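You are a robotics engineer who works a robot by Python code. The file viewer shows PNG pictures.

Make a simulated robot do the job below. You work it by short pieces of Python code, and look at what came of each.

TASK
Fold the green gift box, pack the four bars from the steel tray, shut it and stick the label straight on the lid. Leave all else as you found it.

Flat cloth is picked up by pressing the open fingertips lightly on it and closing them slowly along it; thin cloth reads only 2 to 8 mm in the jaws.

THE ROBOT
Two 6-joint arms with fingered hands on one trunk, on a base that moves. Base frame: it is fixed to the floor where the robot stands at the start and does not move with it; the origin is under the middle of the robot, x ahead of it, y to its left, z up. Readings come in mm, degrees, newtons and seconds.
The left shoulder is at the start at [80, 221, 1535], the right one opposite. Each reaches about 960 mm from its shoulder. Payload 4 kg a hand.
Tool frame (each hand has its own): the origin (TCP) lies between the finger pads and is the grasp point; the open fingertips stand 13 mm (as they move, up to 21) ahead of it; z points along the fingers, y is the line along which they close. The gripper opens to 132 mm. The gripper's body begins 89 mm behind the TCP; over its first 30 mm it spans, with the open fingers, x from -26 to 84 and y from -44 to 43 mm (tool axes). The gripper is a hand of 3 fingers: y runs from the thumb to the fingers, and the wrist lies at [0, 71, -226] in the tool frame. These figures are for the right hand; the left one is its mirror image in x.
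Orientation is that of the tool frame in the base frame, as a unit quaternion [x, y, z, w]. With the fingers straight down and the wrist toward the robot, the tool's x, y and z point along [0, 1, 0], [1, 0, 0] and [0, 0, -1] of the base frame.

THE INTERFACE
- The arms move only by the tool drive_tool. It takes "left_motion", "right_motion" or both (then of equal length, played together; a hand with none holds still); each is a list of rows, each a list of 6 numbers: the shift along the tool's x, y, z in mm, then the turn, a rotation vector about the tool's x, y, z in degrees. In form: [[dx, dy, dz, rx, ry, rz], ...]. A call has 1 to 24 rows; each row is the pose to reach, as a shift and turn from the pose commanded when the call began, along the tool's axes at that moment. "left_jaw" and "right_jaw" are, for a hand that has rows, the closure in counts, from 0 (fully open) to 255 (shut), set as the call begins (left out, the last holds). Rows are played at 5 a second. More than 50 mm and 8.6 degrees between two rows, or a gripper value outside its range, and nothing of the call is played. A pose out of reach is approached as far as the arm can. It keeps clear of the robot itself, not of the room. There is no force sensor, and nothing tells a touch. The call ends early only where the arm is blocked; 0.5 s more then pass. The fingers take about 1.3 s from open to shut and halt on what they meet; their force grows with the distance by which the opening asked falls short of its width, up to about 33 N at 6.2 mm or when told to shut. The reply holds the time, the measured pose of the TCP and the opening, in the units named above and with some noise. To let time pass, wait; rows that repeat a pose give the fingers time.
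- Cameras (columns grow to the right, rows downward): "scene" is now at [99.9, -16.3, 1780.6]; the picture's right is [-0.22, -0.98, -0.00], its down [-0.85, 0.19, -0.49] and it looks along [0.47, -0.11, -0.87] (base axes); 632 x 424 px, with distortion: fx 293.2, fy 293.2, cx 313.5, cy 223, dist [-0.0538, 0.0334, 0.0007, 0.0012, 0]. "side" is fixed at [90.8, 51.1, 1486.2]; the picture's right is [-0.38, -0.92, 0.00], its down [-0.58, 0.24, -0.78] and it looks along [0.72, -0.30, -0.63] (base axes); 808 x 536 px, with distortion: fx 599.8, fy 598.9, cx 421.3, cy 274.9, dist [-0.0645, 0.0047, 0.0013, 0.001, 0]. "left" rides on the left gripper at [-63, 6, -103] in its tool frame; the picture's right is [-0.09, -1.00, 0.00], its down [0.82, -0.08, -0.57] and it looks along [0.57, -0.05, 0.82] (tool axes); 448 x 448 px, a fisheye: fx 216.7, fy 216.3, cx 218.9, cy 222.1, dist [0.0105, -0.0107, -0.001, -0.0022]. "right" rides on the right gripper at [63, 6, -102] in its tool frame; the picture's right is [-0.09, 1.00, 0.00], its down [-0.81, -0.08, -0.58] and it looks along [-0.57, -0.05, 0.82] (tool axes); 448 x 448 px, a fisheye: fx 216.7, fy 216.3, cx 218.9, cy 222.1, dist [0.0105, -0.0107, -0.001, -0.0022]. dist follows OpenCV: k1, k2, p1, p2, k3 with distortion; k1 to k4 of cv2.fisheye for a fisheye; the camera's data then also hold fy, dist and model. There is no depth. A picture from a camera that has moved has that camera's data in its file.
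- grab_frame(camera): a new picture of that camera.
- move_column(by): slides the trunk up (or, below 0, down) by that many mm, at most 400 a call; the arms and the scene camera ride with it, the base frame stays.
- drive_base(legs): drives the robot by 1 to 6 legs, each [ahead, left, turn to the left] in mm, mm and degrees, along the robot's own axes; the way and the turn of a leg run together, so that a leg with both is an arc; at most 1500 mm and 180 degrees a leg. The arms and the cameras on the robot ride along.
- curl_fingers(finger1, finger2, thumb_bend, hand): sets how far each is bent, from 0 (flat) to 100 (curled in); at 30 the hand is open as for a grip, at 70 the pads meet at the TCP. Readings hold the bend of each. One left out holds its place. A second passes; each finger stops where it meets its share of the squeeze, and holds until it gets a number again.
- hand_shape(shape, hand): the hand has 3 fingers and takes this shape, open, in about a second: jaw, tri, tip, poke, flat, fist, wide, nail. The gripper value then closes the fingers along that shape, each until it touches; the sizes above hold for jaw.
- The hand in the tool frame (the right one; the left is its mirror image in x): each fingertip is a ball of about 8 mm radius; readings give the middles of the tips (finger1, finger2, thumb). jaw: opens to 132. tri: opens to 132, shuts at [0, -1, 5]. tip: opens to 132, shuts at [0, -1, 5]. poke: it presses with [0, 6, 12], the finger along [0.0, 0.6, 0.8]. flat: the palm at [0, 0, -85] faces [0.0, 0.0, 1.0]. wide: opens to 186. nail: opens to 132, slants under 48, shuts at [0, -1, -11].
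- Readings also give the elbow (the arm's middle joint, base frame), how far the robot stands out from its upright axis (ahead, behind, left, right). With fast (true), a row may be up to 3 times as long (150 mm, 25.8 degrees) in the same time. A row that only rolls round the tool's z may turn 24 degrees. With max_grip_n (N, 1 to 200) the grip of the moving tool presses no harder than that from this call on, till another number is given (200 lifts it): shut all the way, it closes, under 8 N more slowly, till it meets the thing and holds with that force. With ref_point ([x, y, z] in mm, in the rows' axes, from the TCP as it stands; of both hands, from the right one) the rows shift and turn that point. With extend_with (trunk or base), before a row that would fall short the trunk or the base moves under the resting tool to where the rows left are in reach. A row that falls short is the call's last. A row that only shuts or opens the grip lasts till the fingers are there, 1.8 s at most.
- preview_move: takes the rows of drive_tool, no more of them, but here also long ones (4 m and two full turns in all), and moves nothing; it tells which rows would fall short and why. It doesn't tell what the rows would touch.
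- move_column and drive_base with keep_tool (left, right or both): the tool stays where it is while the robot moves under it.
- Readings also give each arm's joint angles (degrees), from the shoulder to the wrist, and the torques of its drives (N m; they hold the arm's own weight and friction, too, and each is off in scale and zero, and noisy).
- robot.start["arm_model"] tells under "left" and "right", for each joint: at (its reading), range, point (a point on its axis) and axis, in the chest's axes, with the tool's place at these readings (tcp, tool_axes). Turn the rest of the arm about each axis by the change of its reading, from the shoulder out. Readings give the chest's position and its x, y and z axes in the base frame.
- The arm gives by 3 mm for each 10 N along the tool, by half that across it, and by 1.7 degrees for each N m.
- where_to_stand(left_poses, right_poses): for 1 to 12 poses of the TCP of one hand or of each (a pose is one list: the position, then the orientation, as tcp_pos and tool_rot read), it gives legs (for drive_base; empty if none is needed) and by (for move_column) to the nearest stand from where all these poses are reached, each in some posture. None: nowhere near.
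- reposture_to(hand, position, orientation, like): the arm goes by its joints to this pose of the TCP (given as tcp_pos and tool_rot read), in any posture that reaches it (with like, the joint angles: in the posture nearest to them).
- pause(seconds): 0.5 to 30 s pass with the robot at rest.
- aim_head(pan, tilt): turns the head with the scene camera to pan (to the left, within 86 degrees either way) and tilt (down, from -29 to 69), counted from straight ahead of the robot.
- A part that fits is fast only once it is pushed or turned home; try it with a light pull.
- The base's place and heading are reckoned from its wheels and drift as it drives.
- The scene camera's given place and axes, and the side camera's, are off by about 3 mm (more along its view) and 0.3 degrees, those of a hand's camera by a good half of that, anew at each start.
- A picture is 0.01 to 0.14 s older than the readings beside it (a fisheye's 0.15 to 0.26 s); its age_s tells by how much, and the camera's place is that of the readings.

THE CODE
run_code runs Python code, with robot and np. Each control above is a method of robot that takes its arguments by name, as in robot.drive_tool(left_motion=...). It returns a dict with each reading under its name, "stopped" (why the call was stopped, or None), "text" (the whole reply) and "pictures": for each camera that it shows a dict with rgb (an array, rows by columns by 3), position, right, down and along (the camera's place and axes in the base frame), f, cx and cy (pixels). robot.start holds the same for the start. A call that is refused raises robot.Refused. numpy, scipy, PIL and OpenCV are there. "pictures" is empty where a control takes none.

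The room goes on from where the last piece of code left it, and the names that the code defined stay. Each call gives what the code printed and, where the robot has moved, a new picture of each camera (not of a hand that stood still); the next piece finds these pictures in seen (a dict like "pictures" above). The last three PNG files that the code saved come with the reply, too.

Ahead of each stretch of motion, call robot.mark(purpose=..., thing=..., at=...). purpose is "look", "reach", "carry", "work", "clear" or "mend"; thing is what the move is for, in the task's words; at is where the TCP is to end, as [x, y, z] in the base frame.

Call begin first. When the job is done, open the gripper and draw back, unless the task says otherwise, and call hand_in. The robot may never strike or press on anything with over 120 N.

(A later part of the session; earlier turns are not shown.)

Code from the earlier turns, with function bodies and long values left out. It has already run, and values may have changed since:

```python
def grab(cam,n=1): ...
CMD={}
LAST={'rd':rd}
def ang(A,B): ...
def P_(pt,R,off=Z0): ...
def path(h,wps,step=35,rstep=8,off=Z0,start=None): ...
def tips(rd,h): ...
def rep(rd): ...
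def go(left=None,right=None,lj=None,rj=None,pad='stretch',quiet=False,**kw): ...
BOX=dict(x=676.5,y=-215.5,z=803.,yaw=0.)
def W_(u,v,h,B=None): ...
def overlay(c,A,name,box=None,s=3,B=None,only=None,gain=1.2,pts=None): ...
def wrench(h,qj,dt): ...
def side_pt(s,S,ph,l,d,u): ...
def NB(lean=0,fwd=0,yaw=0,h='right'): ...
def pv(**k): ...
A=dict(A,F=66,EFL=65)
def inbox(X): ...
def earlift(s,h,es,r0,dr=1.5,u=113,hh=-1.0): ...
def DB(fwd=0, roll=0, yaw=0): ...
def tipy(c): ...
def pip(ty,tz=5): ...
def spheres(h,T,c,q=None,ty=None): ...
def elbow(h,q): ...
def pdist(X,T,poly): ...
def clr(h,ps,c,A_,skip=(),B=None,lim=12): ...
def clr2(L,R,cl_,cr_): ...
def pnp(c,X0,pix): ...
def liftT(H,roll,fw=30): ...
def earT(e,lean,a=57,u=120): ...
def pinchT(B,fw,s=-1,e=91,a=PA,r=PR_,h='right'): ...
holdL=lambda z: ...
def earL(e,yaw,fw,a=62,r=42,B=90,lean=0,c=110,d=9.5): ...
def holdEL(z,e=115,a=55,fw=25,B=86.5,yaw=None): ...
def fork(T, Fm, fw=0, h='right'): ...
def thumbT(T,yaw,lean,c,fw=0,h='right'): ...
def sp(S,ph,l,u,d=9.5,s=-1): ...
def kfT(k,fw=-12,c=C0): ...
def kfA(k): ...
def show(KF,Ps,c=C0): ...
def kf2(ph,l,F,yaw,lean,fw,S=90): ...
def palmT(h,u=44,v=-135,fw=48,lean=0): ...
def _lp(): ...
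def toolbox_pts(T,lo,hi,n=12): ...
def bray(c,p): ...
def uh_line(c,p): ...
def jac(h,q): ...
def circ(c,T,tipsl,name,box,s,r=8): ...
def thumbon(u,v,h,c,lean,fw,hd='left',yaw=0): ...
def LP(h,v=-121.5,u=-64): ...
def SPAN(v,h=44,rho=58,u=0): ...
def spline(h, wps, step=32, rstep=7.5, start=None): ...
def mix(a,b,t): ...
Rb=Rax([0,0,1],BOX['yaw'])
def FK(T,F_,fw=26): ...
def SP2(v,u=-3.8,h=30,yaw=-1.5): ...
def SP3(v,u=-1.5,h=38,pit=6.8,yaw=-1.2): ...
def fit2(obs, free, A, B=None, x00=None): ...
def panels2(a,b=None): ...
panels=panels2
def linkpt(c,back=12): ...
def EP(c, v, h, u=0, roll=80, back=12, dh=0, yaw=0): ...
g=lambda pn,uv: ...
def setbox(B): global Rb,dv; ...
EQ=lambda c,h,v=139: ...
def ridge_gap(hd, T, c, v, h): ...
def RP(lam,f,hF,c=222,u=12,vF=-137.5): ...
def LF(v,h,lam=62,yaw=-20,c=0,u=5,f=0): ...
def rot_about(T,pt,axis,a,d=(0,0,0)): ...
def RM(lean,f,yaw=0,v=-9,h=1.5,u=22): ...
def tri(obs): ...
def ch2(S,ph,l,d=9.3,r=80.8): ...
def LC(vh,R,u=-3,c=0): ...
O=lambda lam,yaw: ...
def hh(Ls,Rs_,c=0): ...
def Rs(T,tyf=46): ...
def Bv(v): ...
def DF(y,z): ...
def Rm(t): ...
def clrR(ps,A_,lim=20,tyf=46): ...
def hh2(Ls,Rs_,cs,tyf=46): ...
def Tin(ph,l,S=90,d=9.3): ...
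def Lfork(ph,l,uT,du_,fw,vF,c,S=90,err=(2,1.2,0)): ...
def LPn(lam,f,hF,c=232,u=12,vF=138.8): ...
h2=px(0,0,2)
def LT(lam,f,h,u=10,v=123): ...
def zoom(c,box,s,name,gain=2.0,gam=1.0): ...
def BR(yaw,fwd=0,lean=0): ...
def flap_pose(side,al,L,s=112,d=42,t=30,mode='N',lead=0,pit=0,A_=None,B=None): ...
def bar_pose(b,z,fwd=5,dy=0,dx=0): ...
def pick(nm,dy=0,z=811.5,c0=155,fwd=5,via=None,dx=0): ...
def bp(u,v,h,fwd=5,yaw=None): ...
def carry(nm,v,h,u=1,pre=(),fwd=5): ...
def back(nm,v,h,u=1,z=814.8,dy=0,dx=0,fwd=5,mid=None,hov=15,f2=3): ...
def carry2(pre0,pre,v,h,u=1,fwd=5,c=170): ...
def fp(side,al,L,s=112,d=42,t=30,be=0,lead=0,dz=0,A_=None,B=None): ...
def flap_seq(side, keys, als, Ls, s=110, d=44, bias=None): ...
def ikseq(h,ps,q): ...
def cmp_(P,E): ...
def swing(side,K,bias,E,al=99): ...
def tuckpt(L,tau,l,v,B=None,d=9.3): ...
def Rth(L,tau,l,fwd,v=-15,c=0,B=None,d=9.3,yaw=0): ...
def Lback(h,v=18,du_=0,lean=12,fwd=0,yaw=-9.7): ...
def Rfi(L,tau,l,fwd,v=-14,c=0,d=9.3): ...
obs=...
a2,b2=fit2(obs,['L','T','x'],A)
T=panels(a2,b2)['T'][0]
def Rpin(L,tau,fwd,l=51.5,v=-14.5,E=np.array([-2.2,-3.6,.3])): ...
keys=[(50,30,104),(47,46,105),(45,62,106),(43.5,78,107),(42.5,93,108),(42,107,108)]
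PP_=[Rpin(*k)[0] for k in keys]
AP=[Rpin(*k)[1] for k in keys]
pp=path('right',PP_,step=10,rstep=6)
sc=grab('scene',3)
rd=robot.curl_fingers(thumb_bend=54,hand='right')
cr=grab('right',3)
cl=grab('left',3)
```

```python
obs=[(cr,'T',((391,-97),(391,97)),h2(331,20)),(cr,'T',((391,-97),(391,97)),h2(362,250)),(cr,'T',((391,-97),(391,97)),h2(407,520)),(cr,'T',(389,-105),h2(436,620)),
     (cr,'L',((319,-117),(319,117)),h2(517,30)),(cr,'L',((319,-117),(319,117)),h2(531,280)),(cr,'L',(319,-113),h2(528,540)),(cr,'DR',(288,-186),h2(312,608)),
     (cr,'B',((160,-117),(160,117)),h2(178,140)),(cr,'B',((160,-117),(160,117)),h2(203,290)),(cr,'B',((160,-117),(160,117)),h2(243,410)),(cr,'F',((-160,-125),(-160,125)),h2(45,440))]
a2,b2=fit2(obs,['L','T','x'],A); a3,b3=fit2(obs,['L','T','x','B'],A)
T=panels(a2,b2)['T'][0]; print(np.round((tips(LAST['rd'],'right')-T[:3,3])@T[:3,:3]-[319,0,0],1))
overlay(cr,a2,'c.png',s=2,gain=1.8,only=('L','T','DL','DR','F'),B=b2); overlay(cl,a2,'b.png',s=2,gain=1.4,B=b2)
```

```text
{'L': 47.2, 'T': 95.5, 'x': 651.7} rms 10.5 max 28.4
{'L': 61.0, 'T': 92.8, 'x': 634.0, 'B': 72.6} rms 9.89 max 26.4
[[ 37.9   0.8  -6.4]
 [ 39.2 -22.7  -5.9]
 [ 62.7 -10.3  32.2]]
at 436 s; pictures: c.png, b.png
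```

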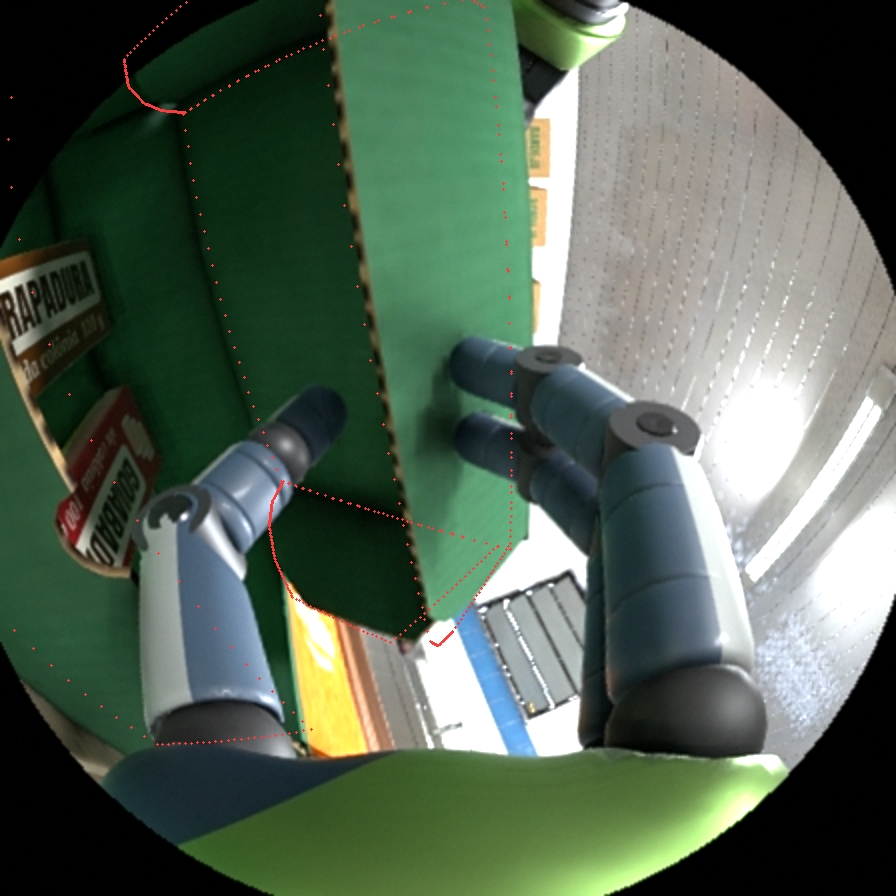

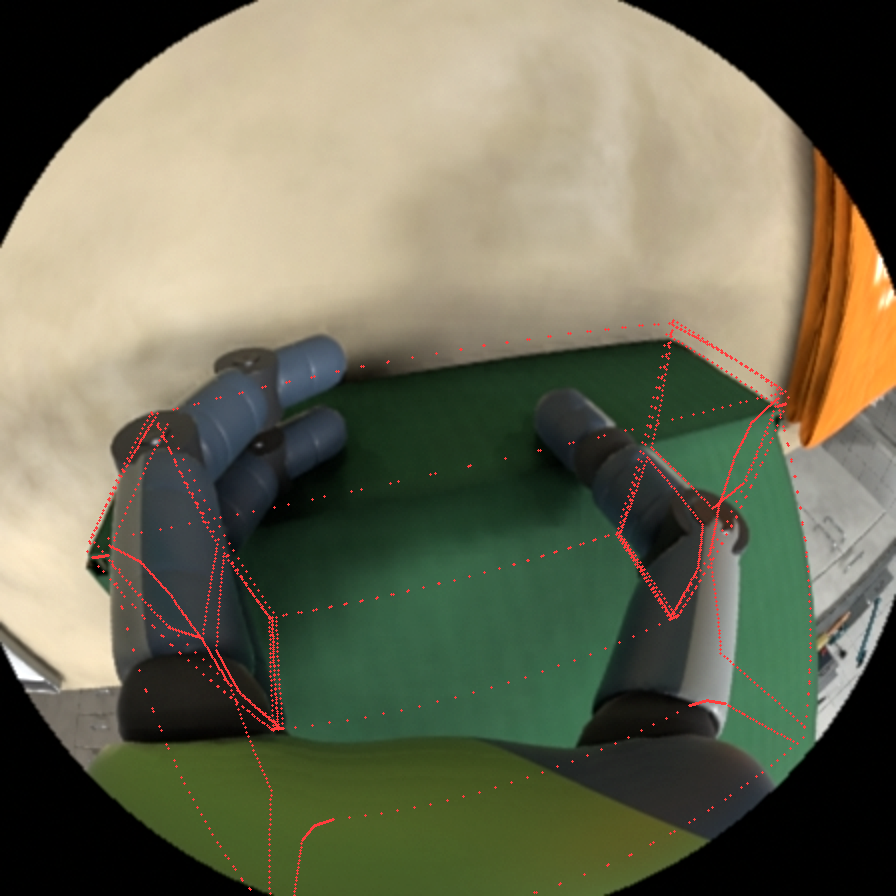

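```python
obs[7]=(cr,'DR',(229,-186),h2(312,608)); obs.append((cr,'DR',(288,-186),h2(420,644)))
a2,b2=fit2(obs,['L','T','x'],A)
T=panels(a2,b2)['T'][0]; loc=(tips(LAST['rd'],'right')-T[:3,3])@T[:3,:3]-[319,0,0]; print(np.round(loc,1))
BOX.update(x=b2['x']); setbox(BOX); du=Rb@np.array([1.,0,0]); A.update(L=a2['L'],T=a2['T'])
l0=loc[:2,0].mean(); d0=-loc[:2,2].mean(); v0=loc[:2,1].mean(); E0=LAST['rd']['right_tcp_pos']-CMD['right'][0]; print(l0,d0,v0,E0)
def Rf2(L,tau,fwd,dl=0):
    rel=(L+tau-fwd)-(a2['L']+a2['T']-108); l=l0-8*np.radians(rel)+dl
    X,a=tuckpt(L,tau,l,v0,None,d0); return cmp_(P_(X,DB(fwd,0,0),[0,11.8,5.5]),E0),a,l
def clrR2(ps,A_,lim=20,ty=(11.8,33.5)):
    res={}
    for i,T in enumerate(ps):
        S,N=spheres('right',(T[0]+E0,T[1]),0,ty=ty)
        for k,v in panels(A_[i],None).items():
            d=pdist(S[:,:3],*v)-S[:,3]-1
            for grp in('th','f'):
                idx=[j for j,n in enumerate(N) if (n.startswith('th') if grp=='th' else not n.startswith('th'))]; j=idx[int(d[idx].argmin())]
                if d[j]<lim and ((k,grp) not in res or d[j]<res[k,grp][0]): res[k,grp]=(round(float(d[j]),1),i,N[j])
    print(res)
t0=a2['T']; L0_=a2['L']
keys=[(L0_,t0,108)]+[(L0_+dl,t0,f) for dl,f in((0,101),(0,93.5),(.5,86),(1,78.5),(2,71),(4,63.5),(7,57))]+[(54,109,52),(59,109,50),(64,109,49),(68,109,49),(71.5,109,49),(74,108,49)]
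R_=[Rf2(*k) for k in keys]; print(R_[0][0][0]-CMD['right'][0]); clrR2([r[0] for r in R_],[r[1] for r in R_])
for k,r in zip(keys,R_): print(np.round(k),round(r[2],1),np.round(inbox(r[0][0]+E0+np.array([[0,11.8,5.5],[0,-33.5,5]])@r[0][1].T))[:,[0,2]].tolist(),np.round(inbox(tuckpt(k[0],k[1],72,0,d=0)[0]))[0,[0,2]])
print(ikseq('right',[r[0] for r in R_],LAST['rd']['right_joint angles'])[1])
```

```text
{'L': 41.6, 'T': 111.6, 'x': 639.1} rms 1.65 max 5.1
[[ 44.7  -0.7  -7.3]
 [ 46.1 -24.2  -7. ]
 [ 76.1 -11.7  26.2]]
45.37994186168703 7.149519281823039 -12.408217995115512 [-1.7 -1.  -1. ]
[ 0.1 -0.4 -0. ]
{('F', 'th'): (-1.6, 0, 'th5'), ('T', 'th'): (3.8, 5, 'th0'), ('T', 'f'): (-1.5, 0, 'f10'), ('L', 'f'): (4.9, 13, 'f22'), ('F', 'f'): (12.7, 13, 'f20')}
[ 42. 112. 108.] 45.4 [[-43.0, 167.0], [-29.0, 124.0]] [-50. 141.]
[ 42. 112. 101.] 44.4 [[-42.0, 168.0], [-34.0, 124.0]] [-50. 141.]
[ 42. 112.  94.] 43.4 [[-42.0, 169.0], [-40.0, 124.0]] [-50. 141.]
[ 42. 112.  86.] 42.2 [[-42.0, 169.0], [-46.0, 124.0]] [-50. 140.]
[ 43. 112.  78.] 41.1 [[-42.0, 169.0], [-52.0, 125.0]] [-51. 138.]
[ 44. 112.  71.] 39.9 [[-43.0, 168.0], [-58.0, 125.0]] [-52. 136.]
[ 46. 112.  64.] 38.6 [[-46.0, 164.0], [-66.0, 124.0]] [-54. 131.]
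[ 49. 112.  57.] 37.3 [[-49.0, 159.0], [-75.0, 121.0]] [-56. 124.]
[ 54 109  52] 36.2 [[-58.0, 147.0], [-86.0, 112.0]] [-63. 111.]
[ 59 109  50] 35.2 [[-63.0, 136.0], [-92.0, 101.0]] [-65.  98.]
[ 64 109  49] 34.4 [[-67.0, 123.0], [-97.0, 90.0]] [-66.  85.]
[ 68 109  49] 33.8 [[-70.0, 113.0], [-100.0, 79.0]] [-66.  74.]
[ 72. 109.  49.] 33.3 [[-71.0, 104.0], [-101.0, 70.0]] [-66.  65.]
[ 74 108  49] 33.1 [[-73.0, 98.0], [-103.0, 64.0]] [-66.  59.]
2.9419229990072227e-12
at 436 s; pictures: none, as the robot has not moved
```

```python
robot.mark(purpose='work',thing='lid: lower it with the tuck flap behind the front wall',at=[float(x) for x in R_[-1][0][0]])
rd=go(right=[r[0] for r in R_[1:10]])
print(np.round(inbox(tips(rd,'right')),1))
A.update(L=59,T=109); cr=grab('right',3); sc=grab('scene',3); overlay(cr,A,'c.png',s=2,gain=1.8,only=('L','T','DL','DR','F')); overlay(sc,A,'a.png',box=(190,140,370,290),s=5)
```

```text
t 437.8 stopped None chest [131.6, -214.0, 1439.8]
left tcp [ 739.5 -238.   864.3] err [ 2.6  1.6 -0.6] aerr [-0.1  0.2 -0.1] w 54.5 q [-12.5, 28.0, 0.0, 58.5, 54.1, -80.2, 92.8]
   tips [[753.0, -206.2, 850.7], [729.2, -205.4, 850.6], [736.9, -275.5, 869.0]] local [[-11.7, 34.8, 5.2], [12.1, 34.3, 5.5], [0.5, -37.6, 4.6]] tq [-0.45, 12.56, -0.59, 7.91, 1.16, -0.99, 0.46]
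right tcp [ 566.7 -285.8  933.2] err [-1.5 -2.8  0. ] aerr [-0.  -0.1 -0.3] w 34.4 q [-30.9, -16.7, 0.0, 123.7, -4.3, -97.7, 23.4]
   tips [[580.1, -272.6, 941.0], [579.0, -296.6, 938.7], [548.8, -288.3, 903.8]] local [[11.7, 15.4, 6.3], [-12.1, 11.3, 5.0], [-0.6, -34.1, 5.0]] tq [-0.81, 5.78, -0.69, 5.75, -0.1, 0.48, -0.13]
[[-59.7  -2.6 139. ]
 [-63.4 -26.4 136.7]
 [-92.5 -14.8 101.8]]
at 438 s; pictures: scene, right, side, c.png, a.png
```

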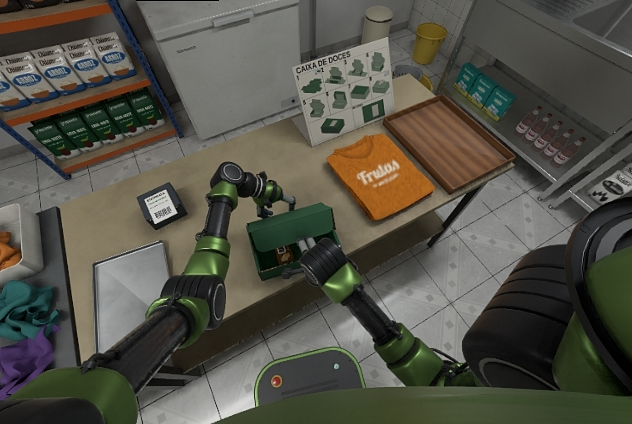

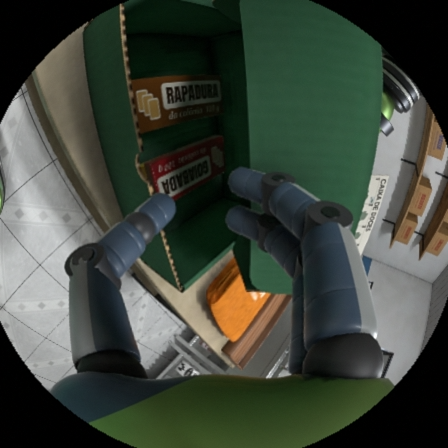

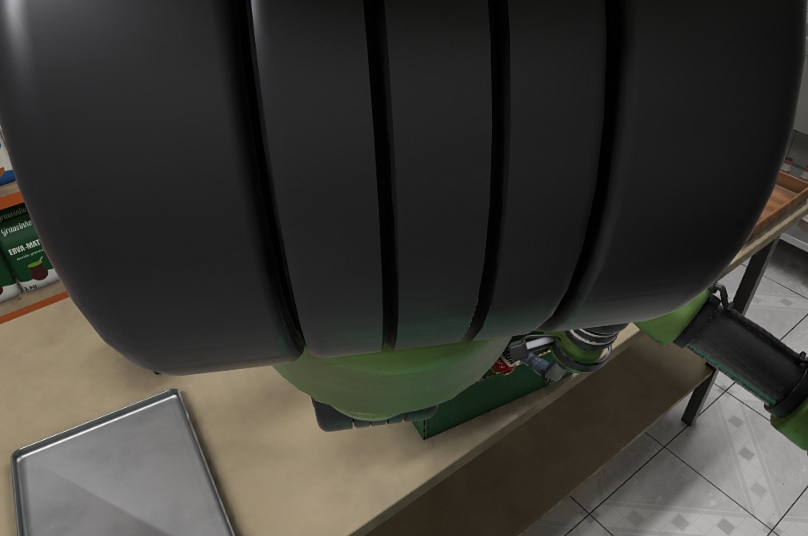

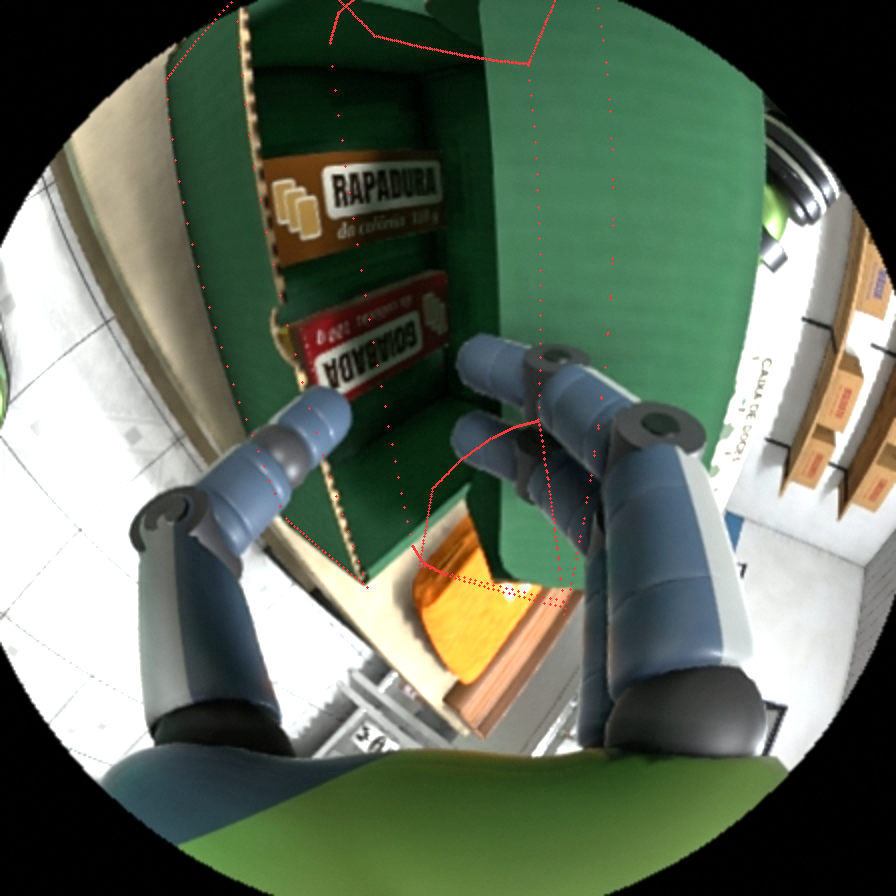

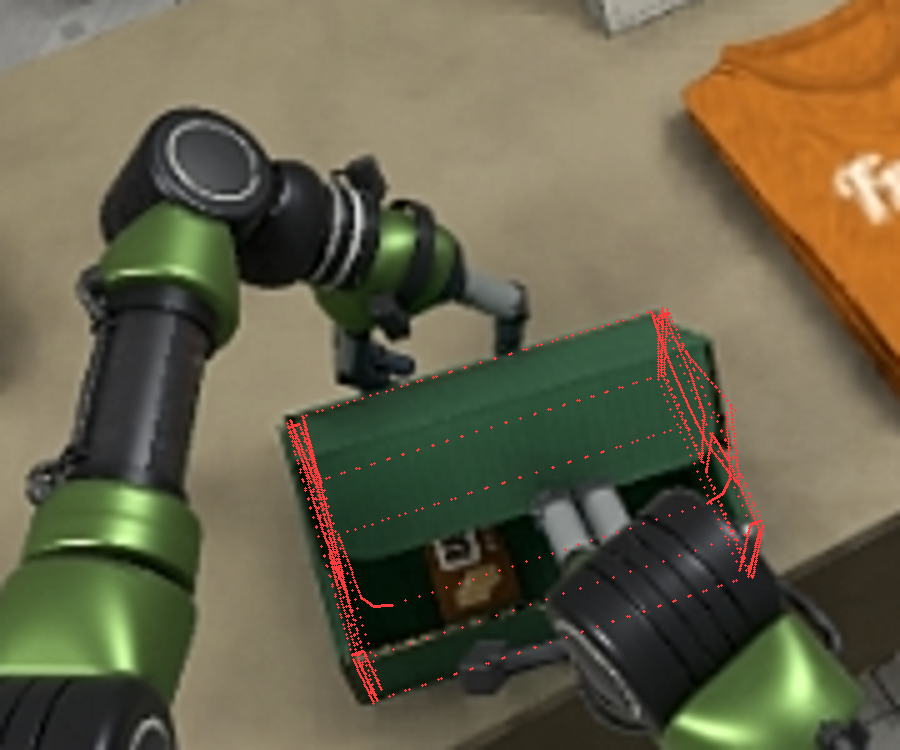

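```python
cl=grab('left',3)
obs=[(cr,'T',((391,-97),(391,97)),h2(481,20)),(cr,'T',((391,-97),(391,97)),h2(496,220)),(cr,'T',((391,-97),(391,97)),h2(502,520)),(cr,'T',(388,-108),h2(508,574)),
     (cr,'L',((319,-117),(319,117)),h2(765,130)),(cr,'L',((319,-117),(319,117)),h2(748,300)),(cr,'L',((319,-117),(319,117)),h2(712,480)),(cr,'DR',(288,-186),h2(495,580)),
     (cr,'F',((-160,-125),(-160,125)),h2(245,40)),(cr,'F',(-160,-125),h2(364,580)),(cr,'F',((-81,-125),(-81,125)),h2(192,250))]
a2,b2=fit2(obs,['L','T','x'],dict(A,L=43))
T=panels(a2,b2)['T'][0]; loc=(tips(LAST['rd'],'right')-T[:3,3])@T[:3,:3]-[319,0,0]; print(np.round(loc,1))
overlay(cr,a2,'c.png',s=2,gain=1.8,only=('L','T','DL','DR','F'),B=b2); overlay(cl,a2,'b.png',s=2,gain=1.4,B=b2)
```

```text
{'L': 42.8, 'T': 113.5, 'x': 639.9} rms 1.81 max 3.7
[[ 75.1  -2.5 -11.3]
 [ 78.9 -26.3 -13.7]
 [123.  -14.7 -24. ]]
at 438 s; pictures: c.png, b.png
```

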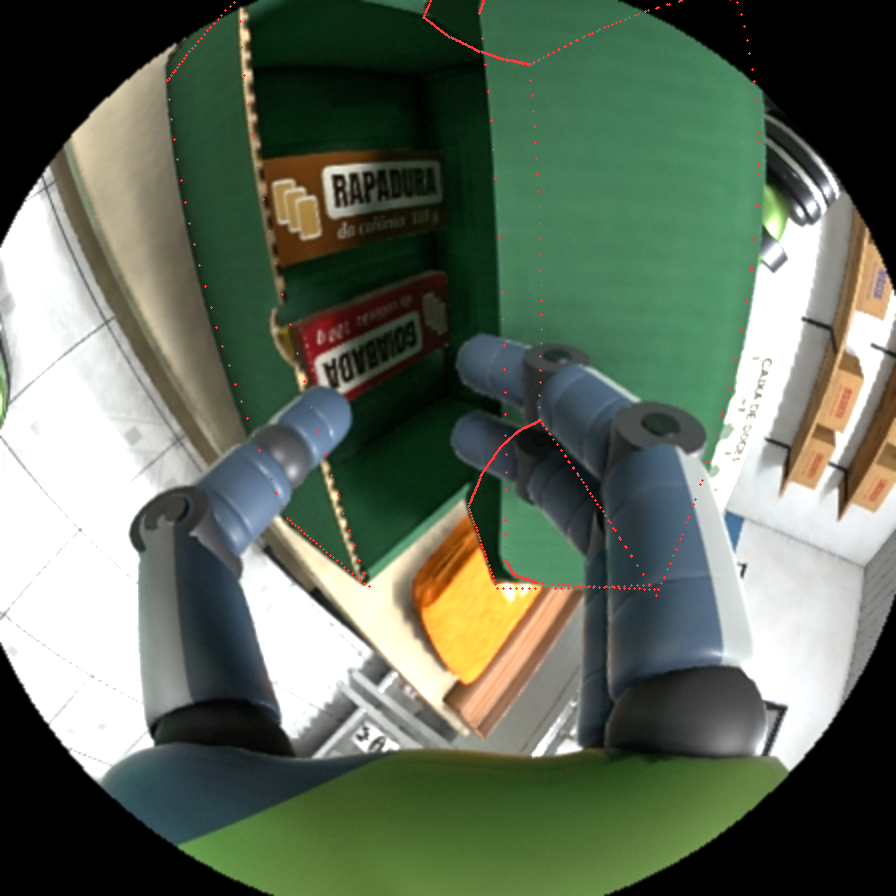

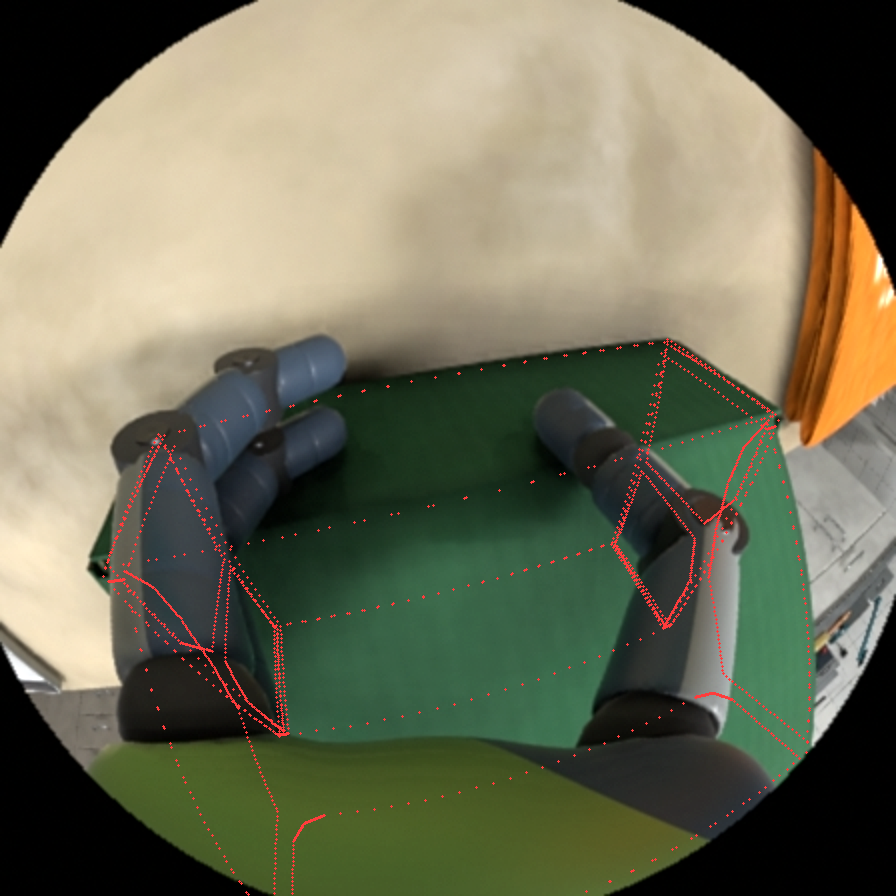

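```python
A.update(L=42.8,T=112)
def lidpt(L,s,v,d=9.3,B=None):
    a=dict(A,L=L); 
    if B is not None: a['B']=B
    T=panels(a,BOX)['L'][0]; return T[:3,:3]@[160+s,v,-d]+T[:3,3],a
ELn=np.array([2.5,1.3,-.5])
def Lpress(L,s,d=9.3,fwd=0,lean=0,v=0,B=None):
    X,a=lidpt(L,s,v,d,B); return cmp_(P_(X,NB(lean,fwd,9.7,'left'),[6,0,5]),ELn),a
L0=CMD['left']; La=Lpress(42.8,112,d=24,lean=3)[0]
wp=[(L0[0]+Bv([4,-1,14]),L0[1]),(W_(96,8,125),mix(L0,La,.55)),La]
pL=spline('left',wp,step=28,rstep=6)
kL=[(42.8,112,10),(48,110,9.3),(53.5,108,9.3),(59,106,9.3)]
pL2=[Lpress(*k)[0] for k in kL]; aL=[dict(Lpress(*k)[1],T=110) for k in kL]
clr('left',pL,150,A,lim=20); clr('left',pL2,150,aL,lim=20); print(ikseq('left',pL+pL2,LAST['rd']['left_joint angles'])[1]); clr2(pL+pL2,[CMD['right']],150,235)
for P in pL+pL2: print(np.round(inbox(P[0]+ELn+np.array([[12,35,5],[0,-36,4]])@P[1].T)).tolist())
clrR2([r[0] for r in R_[9:]],[r[1] for r in R_[9:]]); clrR2([R_[9][0]]*4,aL)
```

```text
left clear {'B': (2.6, 0, 'f10'), 'L': (2.6, 0, 'f10')}
left clear {'L': (-1.2, 1, 'th0')}
8.389452741234891e-12
hands (46.2, 8, 'th0', 'f20')
[[99.0, 46.0, 80.0], [99.0, -24.0, 96.0]]
[[93.0, 45.0, 111.0], [93.0, -26.0, 123.0]]
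[[82.0, 42.0, 137.0], [82.0, -29.0, 146.0]]
[[60.0, 39.0, 160.0], [60.0, -33.0, 166.0]]
[[32.0, 35.0, 178.0], [32.0, -36.0, 183.0]]
[[21.0, 36.0, 171.0], [21.0, -36.0, 172.0]]
[[14.0, 36.0, 163.0], [14.0, -36.0, 164.0]]
[[8.0, 36.0, 155.0], [8.0, -36.0, 156.0]]
[[2.0, 36.0, 146.0], [2.0, -36.0, 147.0]]
{('F', 'th'): (7.0, 2, 'th0'), ('L', 'f'): (4.9, 4, 'f22'), ('T', 'th'): (18.1, 0, 'th0'), ('T', 'f'): (-1.5, 3, 'f10'), ('F', 'f'): (12.7, 4, 'f20')}
{('F', 'th'): (14.9, 3, 'th0'), ('T', 'f'): (-0.8, 3, 'f10'), ('L', 'f'): (12.6, 3, 'f22'), ('T', 'th'): (19.3, 3, 'th0')}
at 438 s; pictures: none, as the robot has not moved
```

```python
np.set_printoptions(precision=1,suppress=True,linewidth=160)
for p in pL+pL2: print(inbox(p[0]), p[1][:,2])
print()
for r in R_: print(inbox(r[0][0]), round(r[1]['L'],1), round(r[1]['T'],1), round(r[2],1))
cR=grab('right',2); cL=grab('left',2); cS=grab('scene',2)
overlay(cR,A,'r.png',s=2,only=['L','T','F'],gain=1.5)
overlay(cL,A,'l.png',s=2,only=['L','T','F','B'],gain=1.5)
overlay(cS,A,'s.png',box=(200,80,480,330),s=4,only=['L','T','F'],gain=1.3)
rd=LAST['rd']; print([inbox(t) for t in tips(rd,'right')],[inbox(t) for t in tips(rd,'left')])
```

```text
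[[102.8  10.5  92.4]] [-0.  -0.2 -1. ]
[[ 96.9   8.3 122. ]] [-0.  -0.1 -1. ]
[[ 85.1   5.5 146.3]] [-0.  -0.1 -1. ]
[[ 63.8   2.1 167.9]] [-0.  -0.1 -1. ]
[[ 35.2  -1.8 185.8]] [-0.  -0.1 -1. ]
[[ 24.4  -2.  176.8]] [ 0.  0. -1.]
[[ 17.2  -2.  168.7]] [ 0.  0. -1.]
[[ 11.   -2.  160.3]] [ 0.  0. -1.]
[[  5.7  -2.  151.4]] [ 0.  0. -1.]

[[-42.6 -11.6 155.5]] 41.6 111.6 45.4
[[-43.6 -11.6 156.7]] 41.6 111.6 44.4
[[-44.7 -11.6 158.1]] 41.6 111.6 43.4
[[-46.5 -11.6 158.7]] 42.1 111.6 42.2
[[-48.2 -11.6 159.5]] 42.6 111.6 41.1
[[-50.5 -11.6 159.4]] 43.6 111.6 39.9
[[-54.1 -11.6 157.3]] 45.6 111.6 38.6
[[-58.7 -11.6 152.8]] 48.6 111.6 37.3
[[-67.3 -11.6 142.5]] 54 109 36.2
[[-72.7 -11.6 131.2]] 59 109 35.2
[[-77.  -11.6 119.1]] 64 109 34.4
[[-79.7 -11.6 108.9]] 68 109 33.8
[[-81.5 -11.6  99.9]] 71.5 109 33.3
[[-83.  -11.6  93.4]] 74 108 33.1
[array([[-59.7,  -2.6, 139. ]]), array([[-63.4, -26.4, 136.7]]), array([[-92.5, -14.8, 101.8]])] [array([[119.6,  43.7,  48.7]]), array([[96.1, 47.2, 48.6]]), array([[ 95.8, -23.3,  67. ]])]
at 438 s; pictures: r.png, l.png, s.png
```

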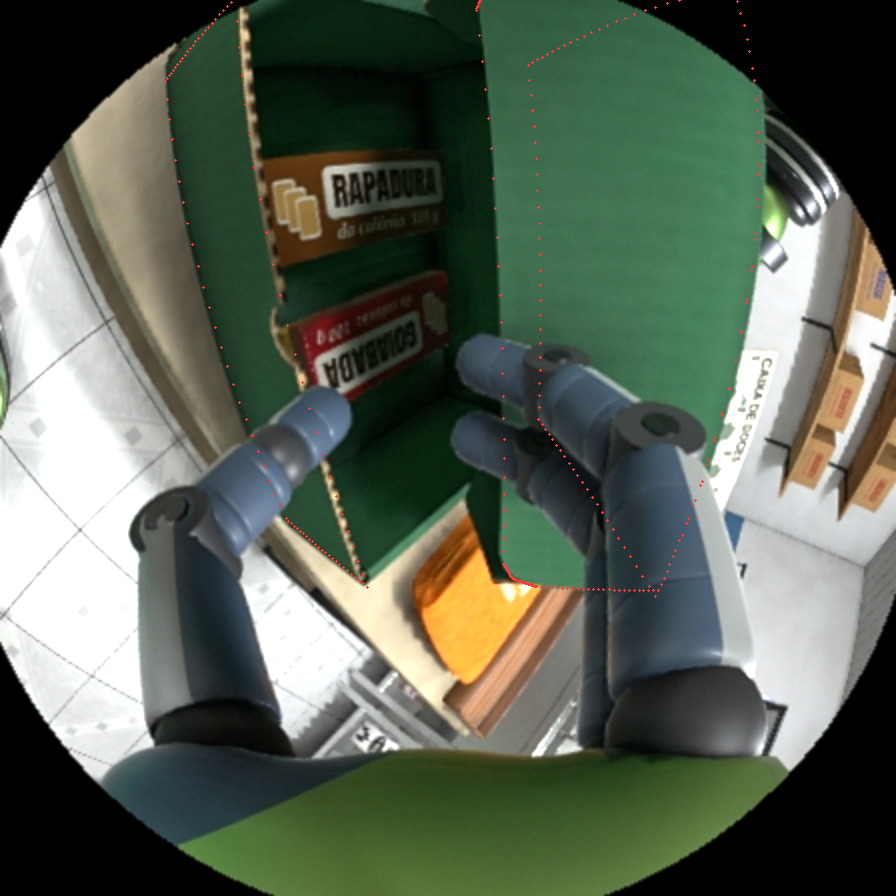

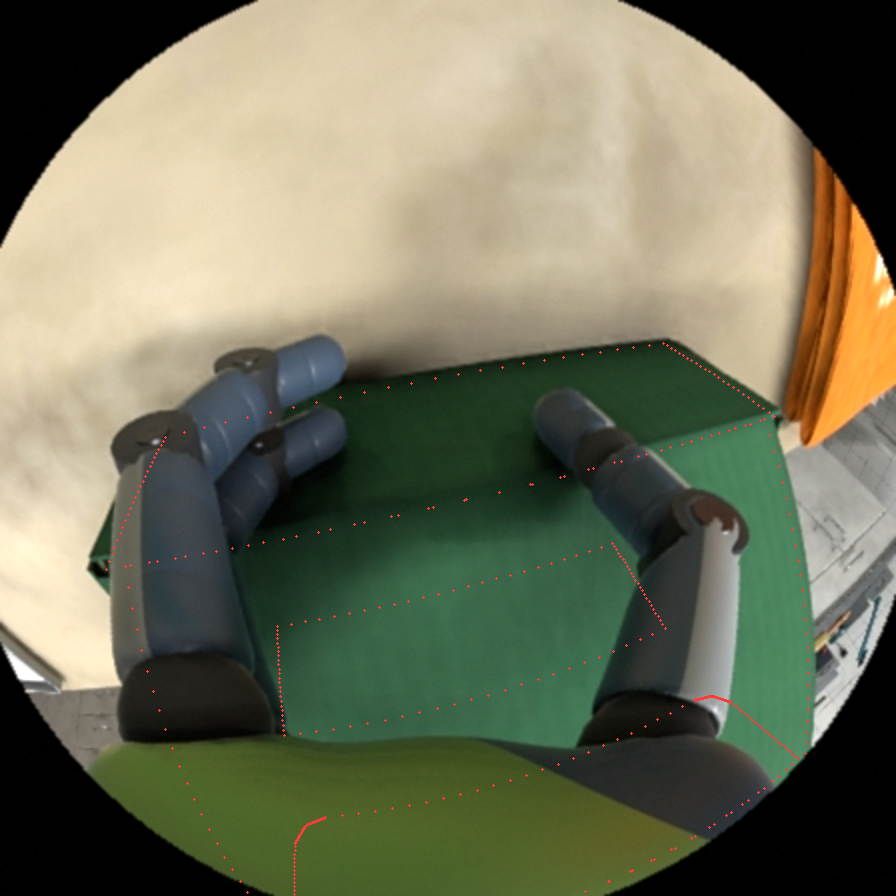

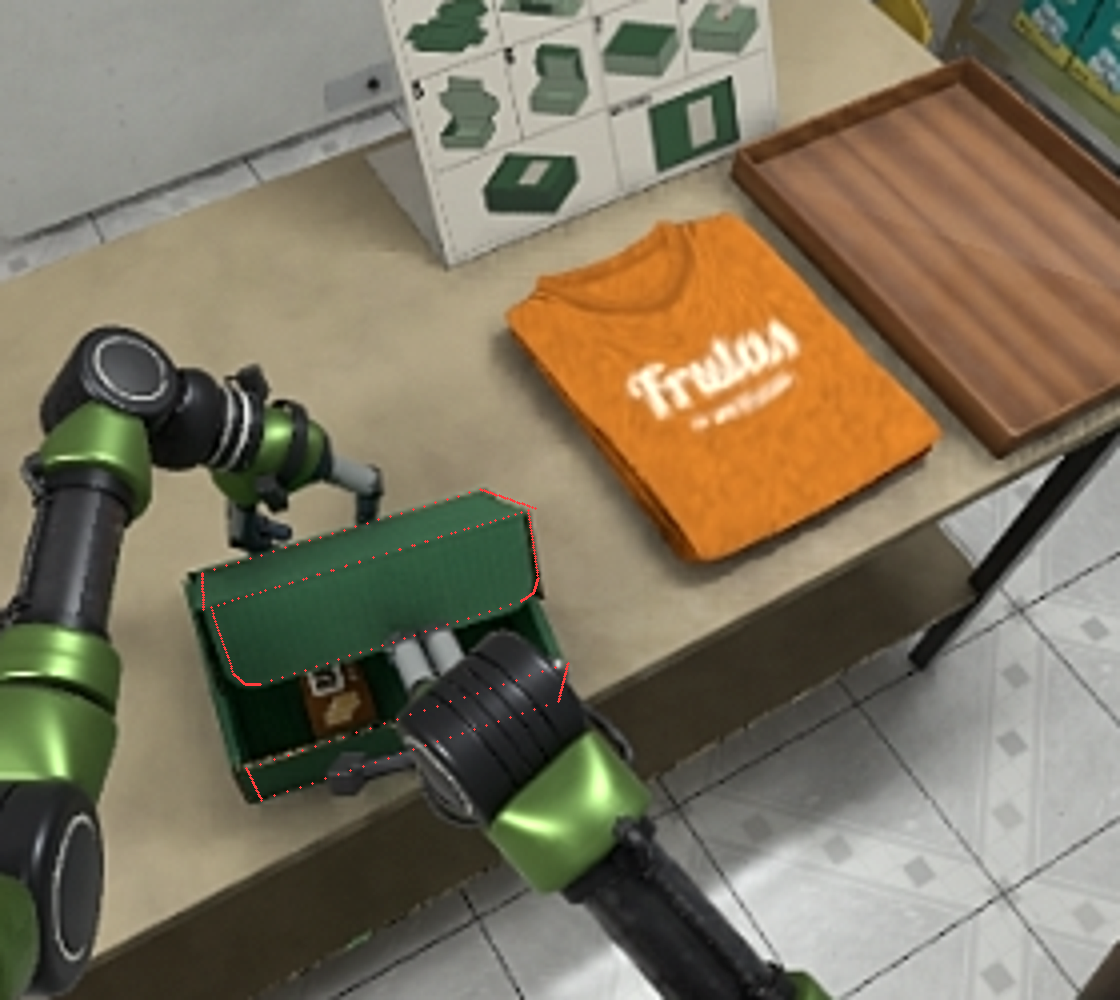

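```python
robot.mark(purpose='work',thing='lid of the green gift box',at=[float(x) for x in pL2[-1][0]])
rd=go(left=pL+pL2)
A.update(L=59,T=108)
cR=grab('right',2); cL=grab('left',2); cS=grab('scene',2)
overlay(cR,A,'r.png',s=2,only=['L','T','F'],gain=1.5)
overlay(cL,A,'l.png',s=2,only=['L','T','F','B'],gain=1.5)
overlay(cS,A,'s.png',box=(200,150,400,330),s=5,only=['L','T','F'],gain=1.3)
print([inbox(t) for t in tips(rd,'right')],[inbox(t) for t in tips(rd,'left')])
```

```text
t 440.2 stopped None chest [130.4, -216.0, 1439.0]
left tcp [ 645.9 -264.   955.8] err [0.9 0.6 2.4] aerr [-0.  -0.1  0.1] w 54.2 q [-24.1, 17.5, 0.0, 93.8, 36.9, -93.4, 119.5]
   tips [[659.5, -229.9, 950.6], [635.7, -228.4, 949.6], [643.7, -300.0, 952.1]] local [[-11.7, 34.8, 5.2], [12.1, 35.0, 6.2], [0.3, -36.1, 3.7]] tq [0.56, 9.62, -0.69, 6.48, 0.48, -0.11, 0.23]
right tcp [ 565.7 -285.6  933.4] err [-2.5 -2.6  0.2] aerr [-0.   0.2 -0.2] w 28.9 q [-30.8, -16.5, 0.0, 123.6, -4.1, -98.0, 23.3]
   tips [[573.2, -272.7, 937.8], [575.5, -296.8, 937.6], [547.7, -288.2, 904.1]] local [[12.0, 9.1, 3.9], [-12.2, 8.7, 3.8], [-0.6, -34.1, 5.0]] tq [-0.01, 6.77, -0.59, 6.52, -0.34, 0.96, -0.09]
[array([[-66.5,  -2. , 135.8]]), array([[-66.9, -26.2, 135.6]]), array([[-93.6, -14.5, 102.1]])] [array([[ 24. ,  30.8, 148.6]]), array([[  0.6,  35. , 147.6]]), array([[  0.4, -37.1, 150.1]])]
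at 440 s; pictures: scene, right, left, side, r.png, l.png, s.png
```

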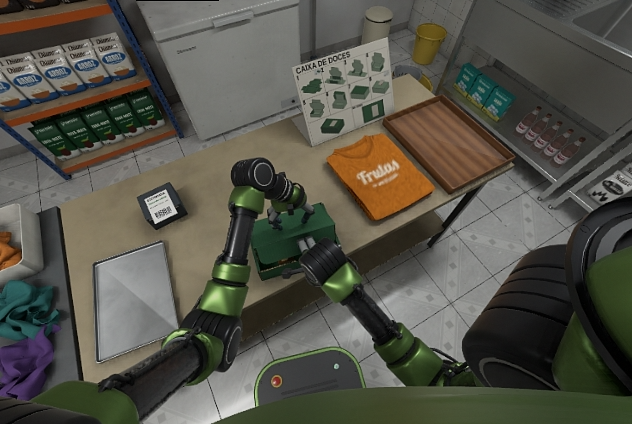

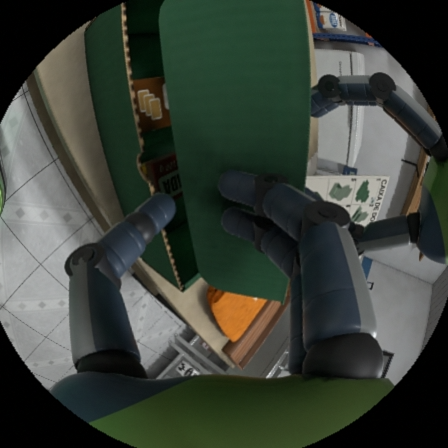

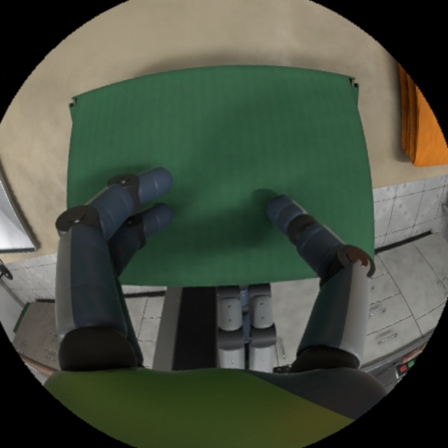

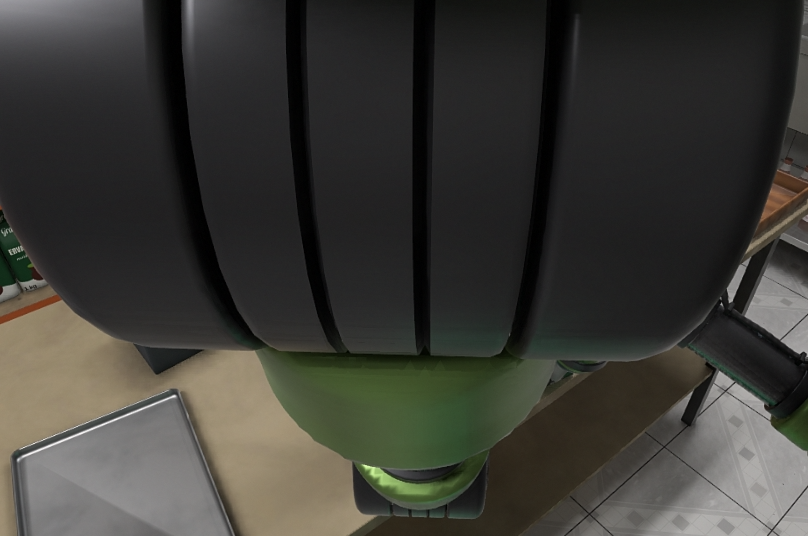

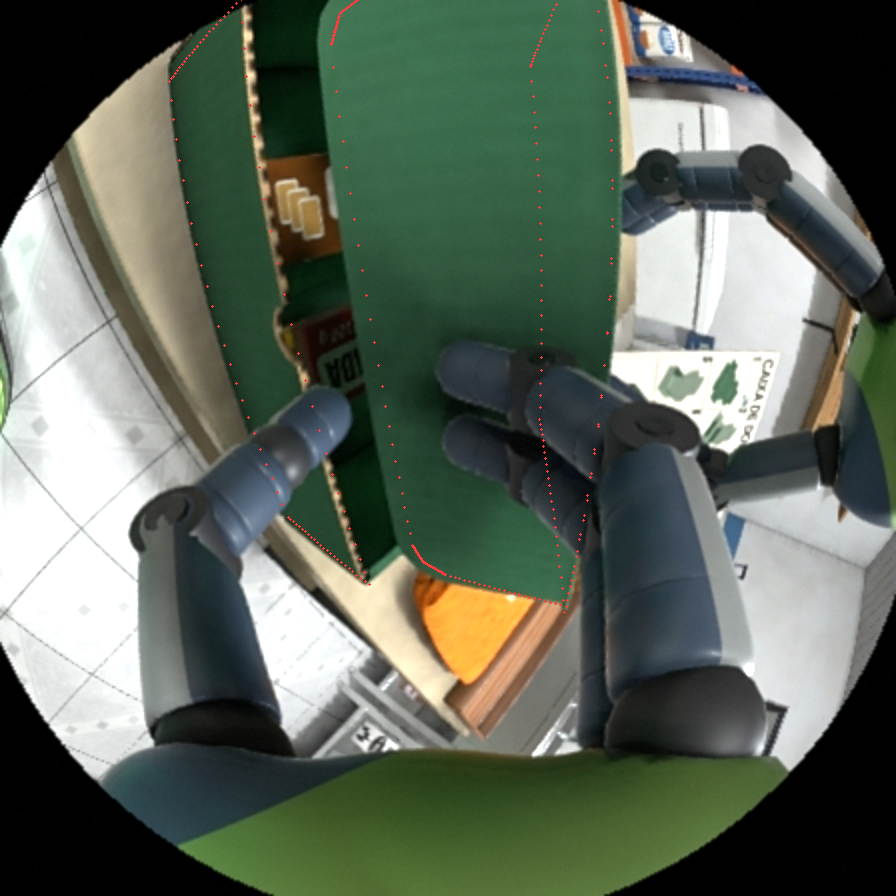

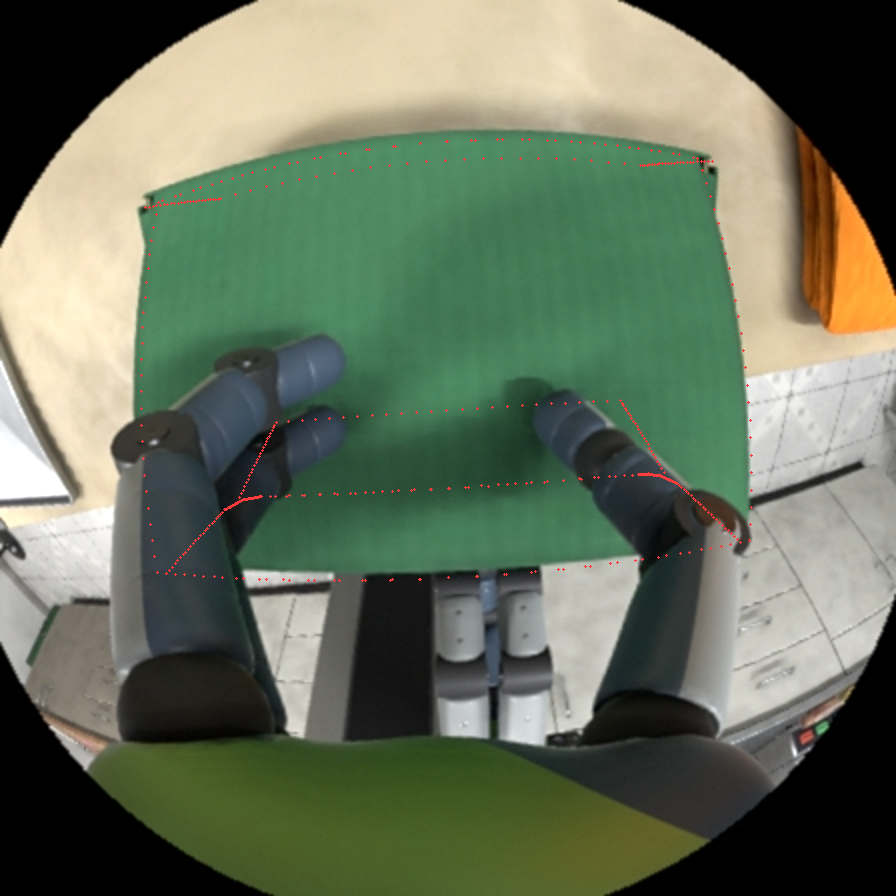

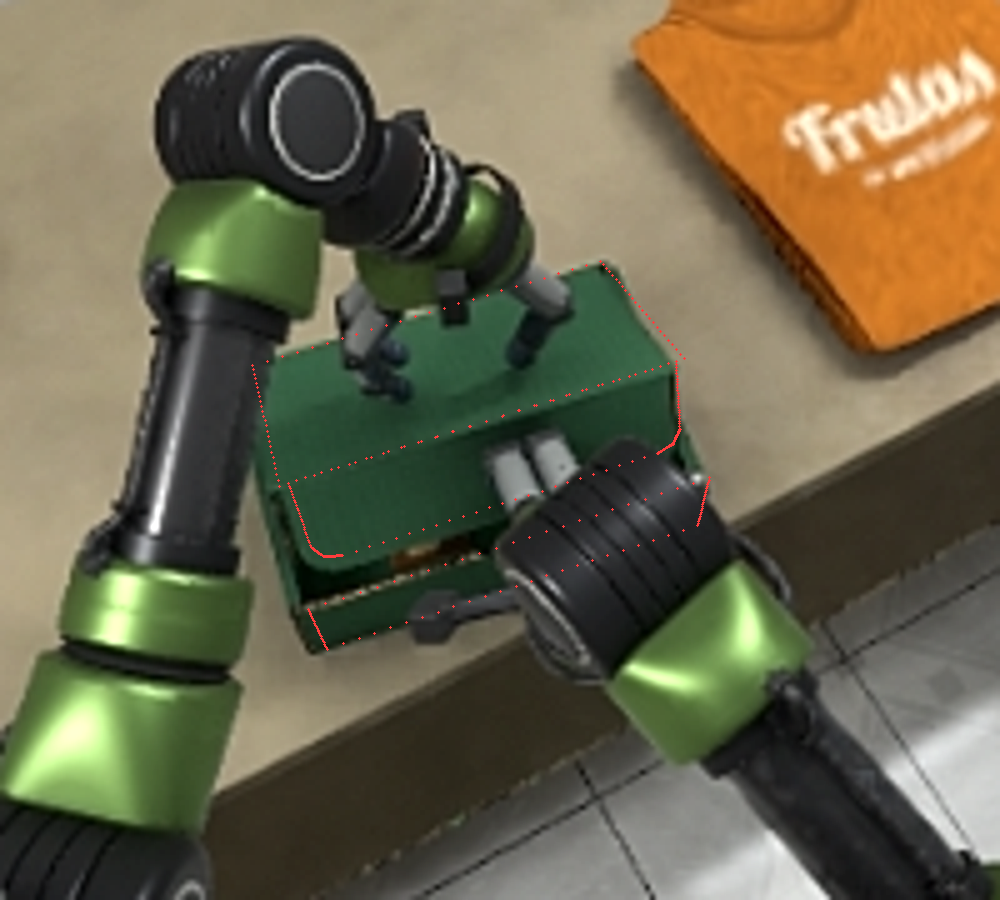

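```python
obs=[(cR,'T',[[391,-100],[391,100]],h2(322,70)),(cR,'T',[[391,-100],[391,100]],h2(339,220)),(cR,'T',[[391,-100],[391,100]],h2(360,360)),(cR,'T',[[391,-100],[391,100]],h2(392,510)),
(cR,'T',[[319,-100],[319,100]],h2(619,100)),(cR,'T',[[319,-100],[319,100]],h2(620,280)),
(cL,'L',[[319,-100],[319,100]],h2(300,571)),(cL,'L',[[319,-100],[319,100]],h2(600,562)),(cL,'L',[[160,-100],[160,100]],h2(450,130))]
a,b=fit2(obs,['L','T','B'],A,BOX)
for L_,T_ in((a['L'],a['T']),(64,104),(68,104),(71.5,104),(74,104),(80,100),(85,98)):
    A0_=dict(A); A.update(B=a['B']); X,_=tuckpt(L_,T_,72,0,None,0); Y,_=tuckpt(L_,T_,0,0,None,0); print(round(L_,1),round(T_,1),inbox(X),inbox(Y)); A.update(A0_)
Rr=[r[0] for r in R_[10:]]; Ll=[Lpress(L_,s_)[0] for L_,s_ in((64,105),(68,104),(71.5,103),(74,102))]
clr2(Ll,Rr,150,200)
```

```text
{'L': 61.4, 'T': 93.5, 'B': 84.0} rms 0.78 max 1.4
61.4 93.5 [[-78.8  -0.  107.2]] [[-41.6  -0.  168.9]]
64 104 [[-67.8  -0.   94.4]] [[-45.6  -0.  162.8]]
68 104 [[-68.5   0.   83.4]] [[-51.1  -0.  153.2]]
71.5 104 [[-68.5   0.   73.7]] [[-55.4   0.  144.5]]
74 104 [[-68.2   0.   66.8]] [[-58.2   0.  138.1]]
80 100 [[-71.1   0.   50.8]] [[-63.6  -0.  122.4]]
85 98 [[-70.6  -0.   37. ]] [[-66.8  -0.  108.9]]
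hands (39.7, 0, 'th0', 'f20')
at 440 s; pictures: none, as the robot has not moved
```

```python
cR=grab('right',4)
overlay(cR,dict(A,L=60.5,T=101,B=85.5),'r.png',box=(100,0,340,330),s=4,only=['L','T','F'],gain=1.7)
zoom(cR,(150,220,330,330),6,'z.png',gain=2.2)
overlay(cS,dict(A,L=60.5,T=101,B=85.5),'s.png',box=(230,180,370,300),s=8,only=['L','T','F'],gain=1.5)
P=panels(A,BOX); print(P['T'][1].shape); Tt=P['T'][0]; print((P['T'][1]-Tt[:3,3])@Tt[:3,:3])
```

```text
(8, 3)
[[ 319. -112.    0.]
 [ 376. -112.   -0.]
 [ 387. -107.    0.]
 [ 391.  -97.    0.]
 [ 391.   97.   -0.]
 [ 387.  107.    0.]
 [ 376.  112.    0.]
 [ 319.  112.   -0.]]
at 440 s; pictures: r.png, z.png, s.png
```

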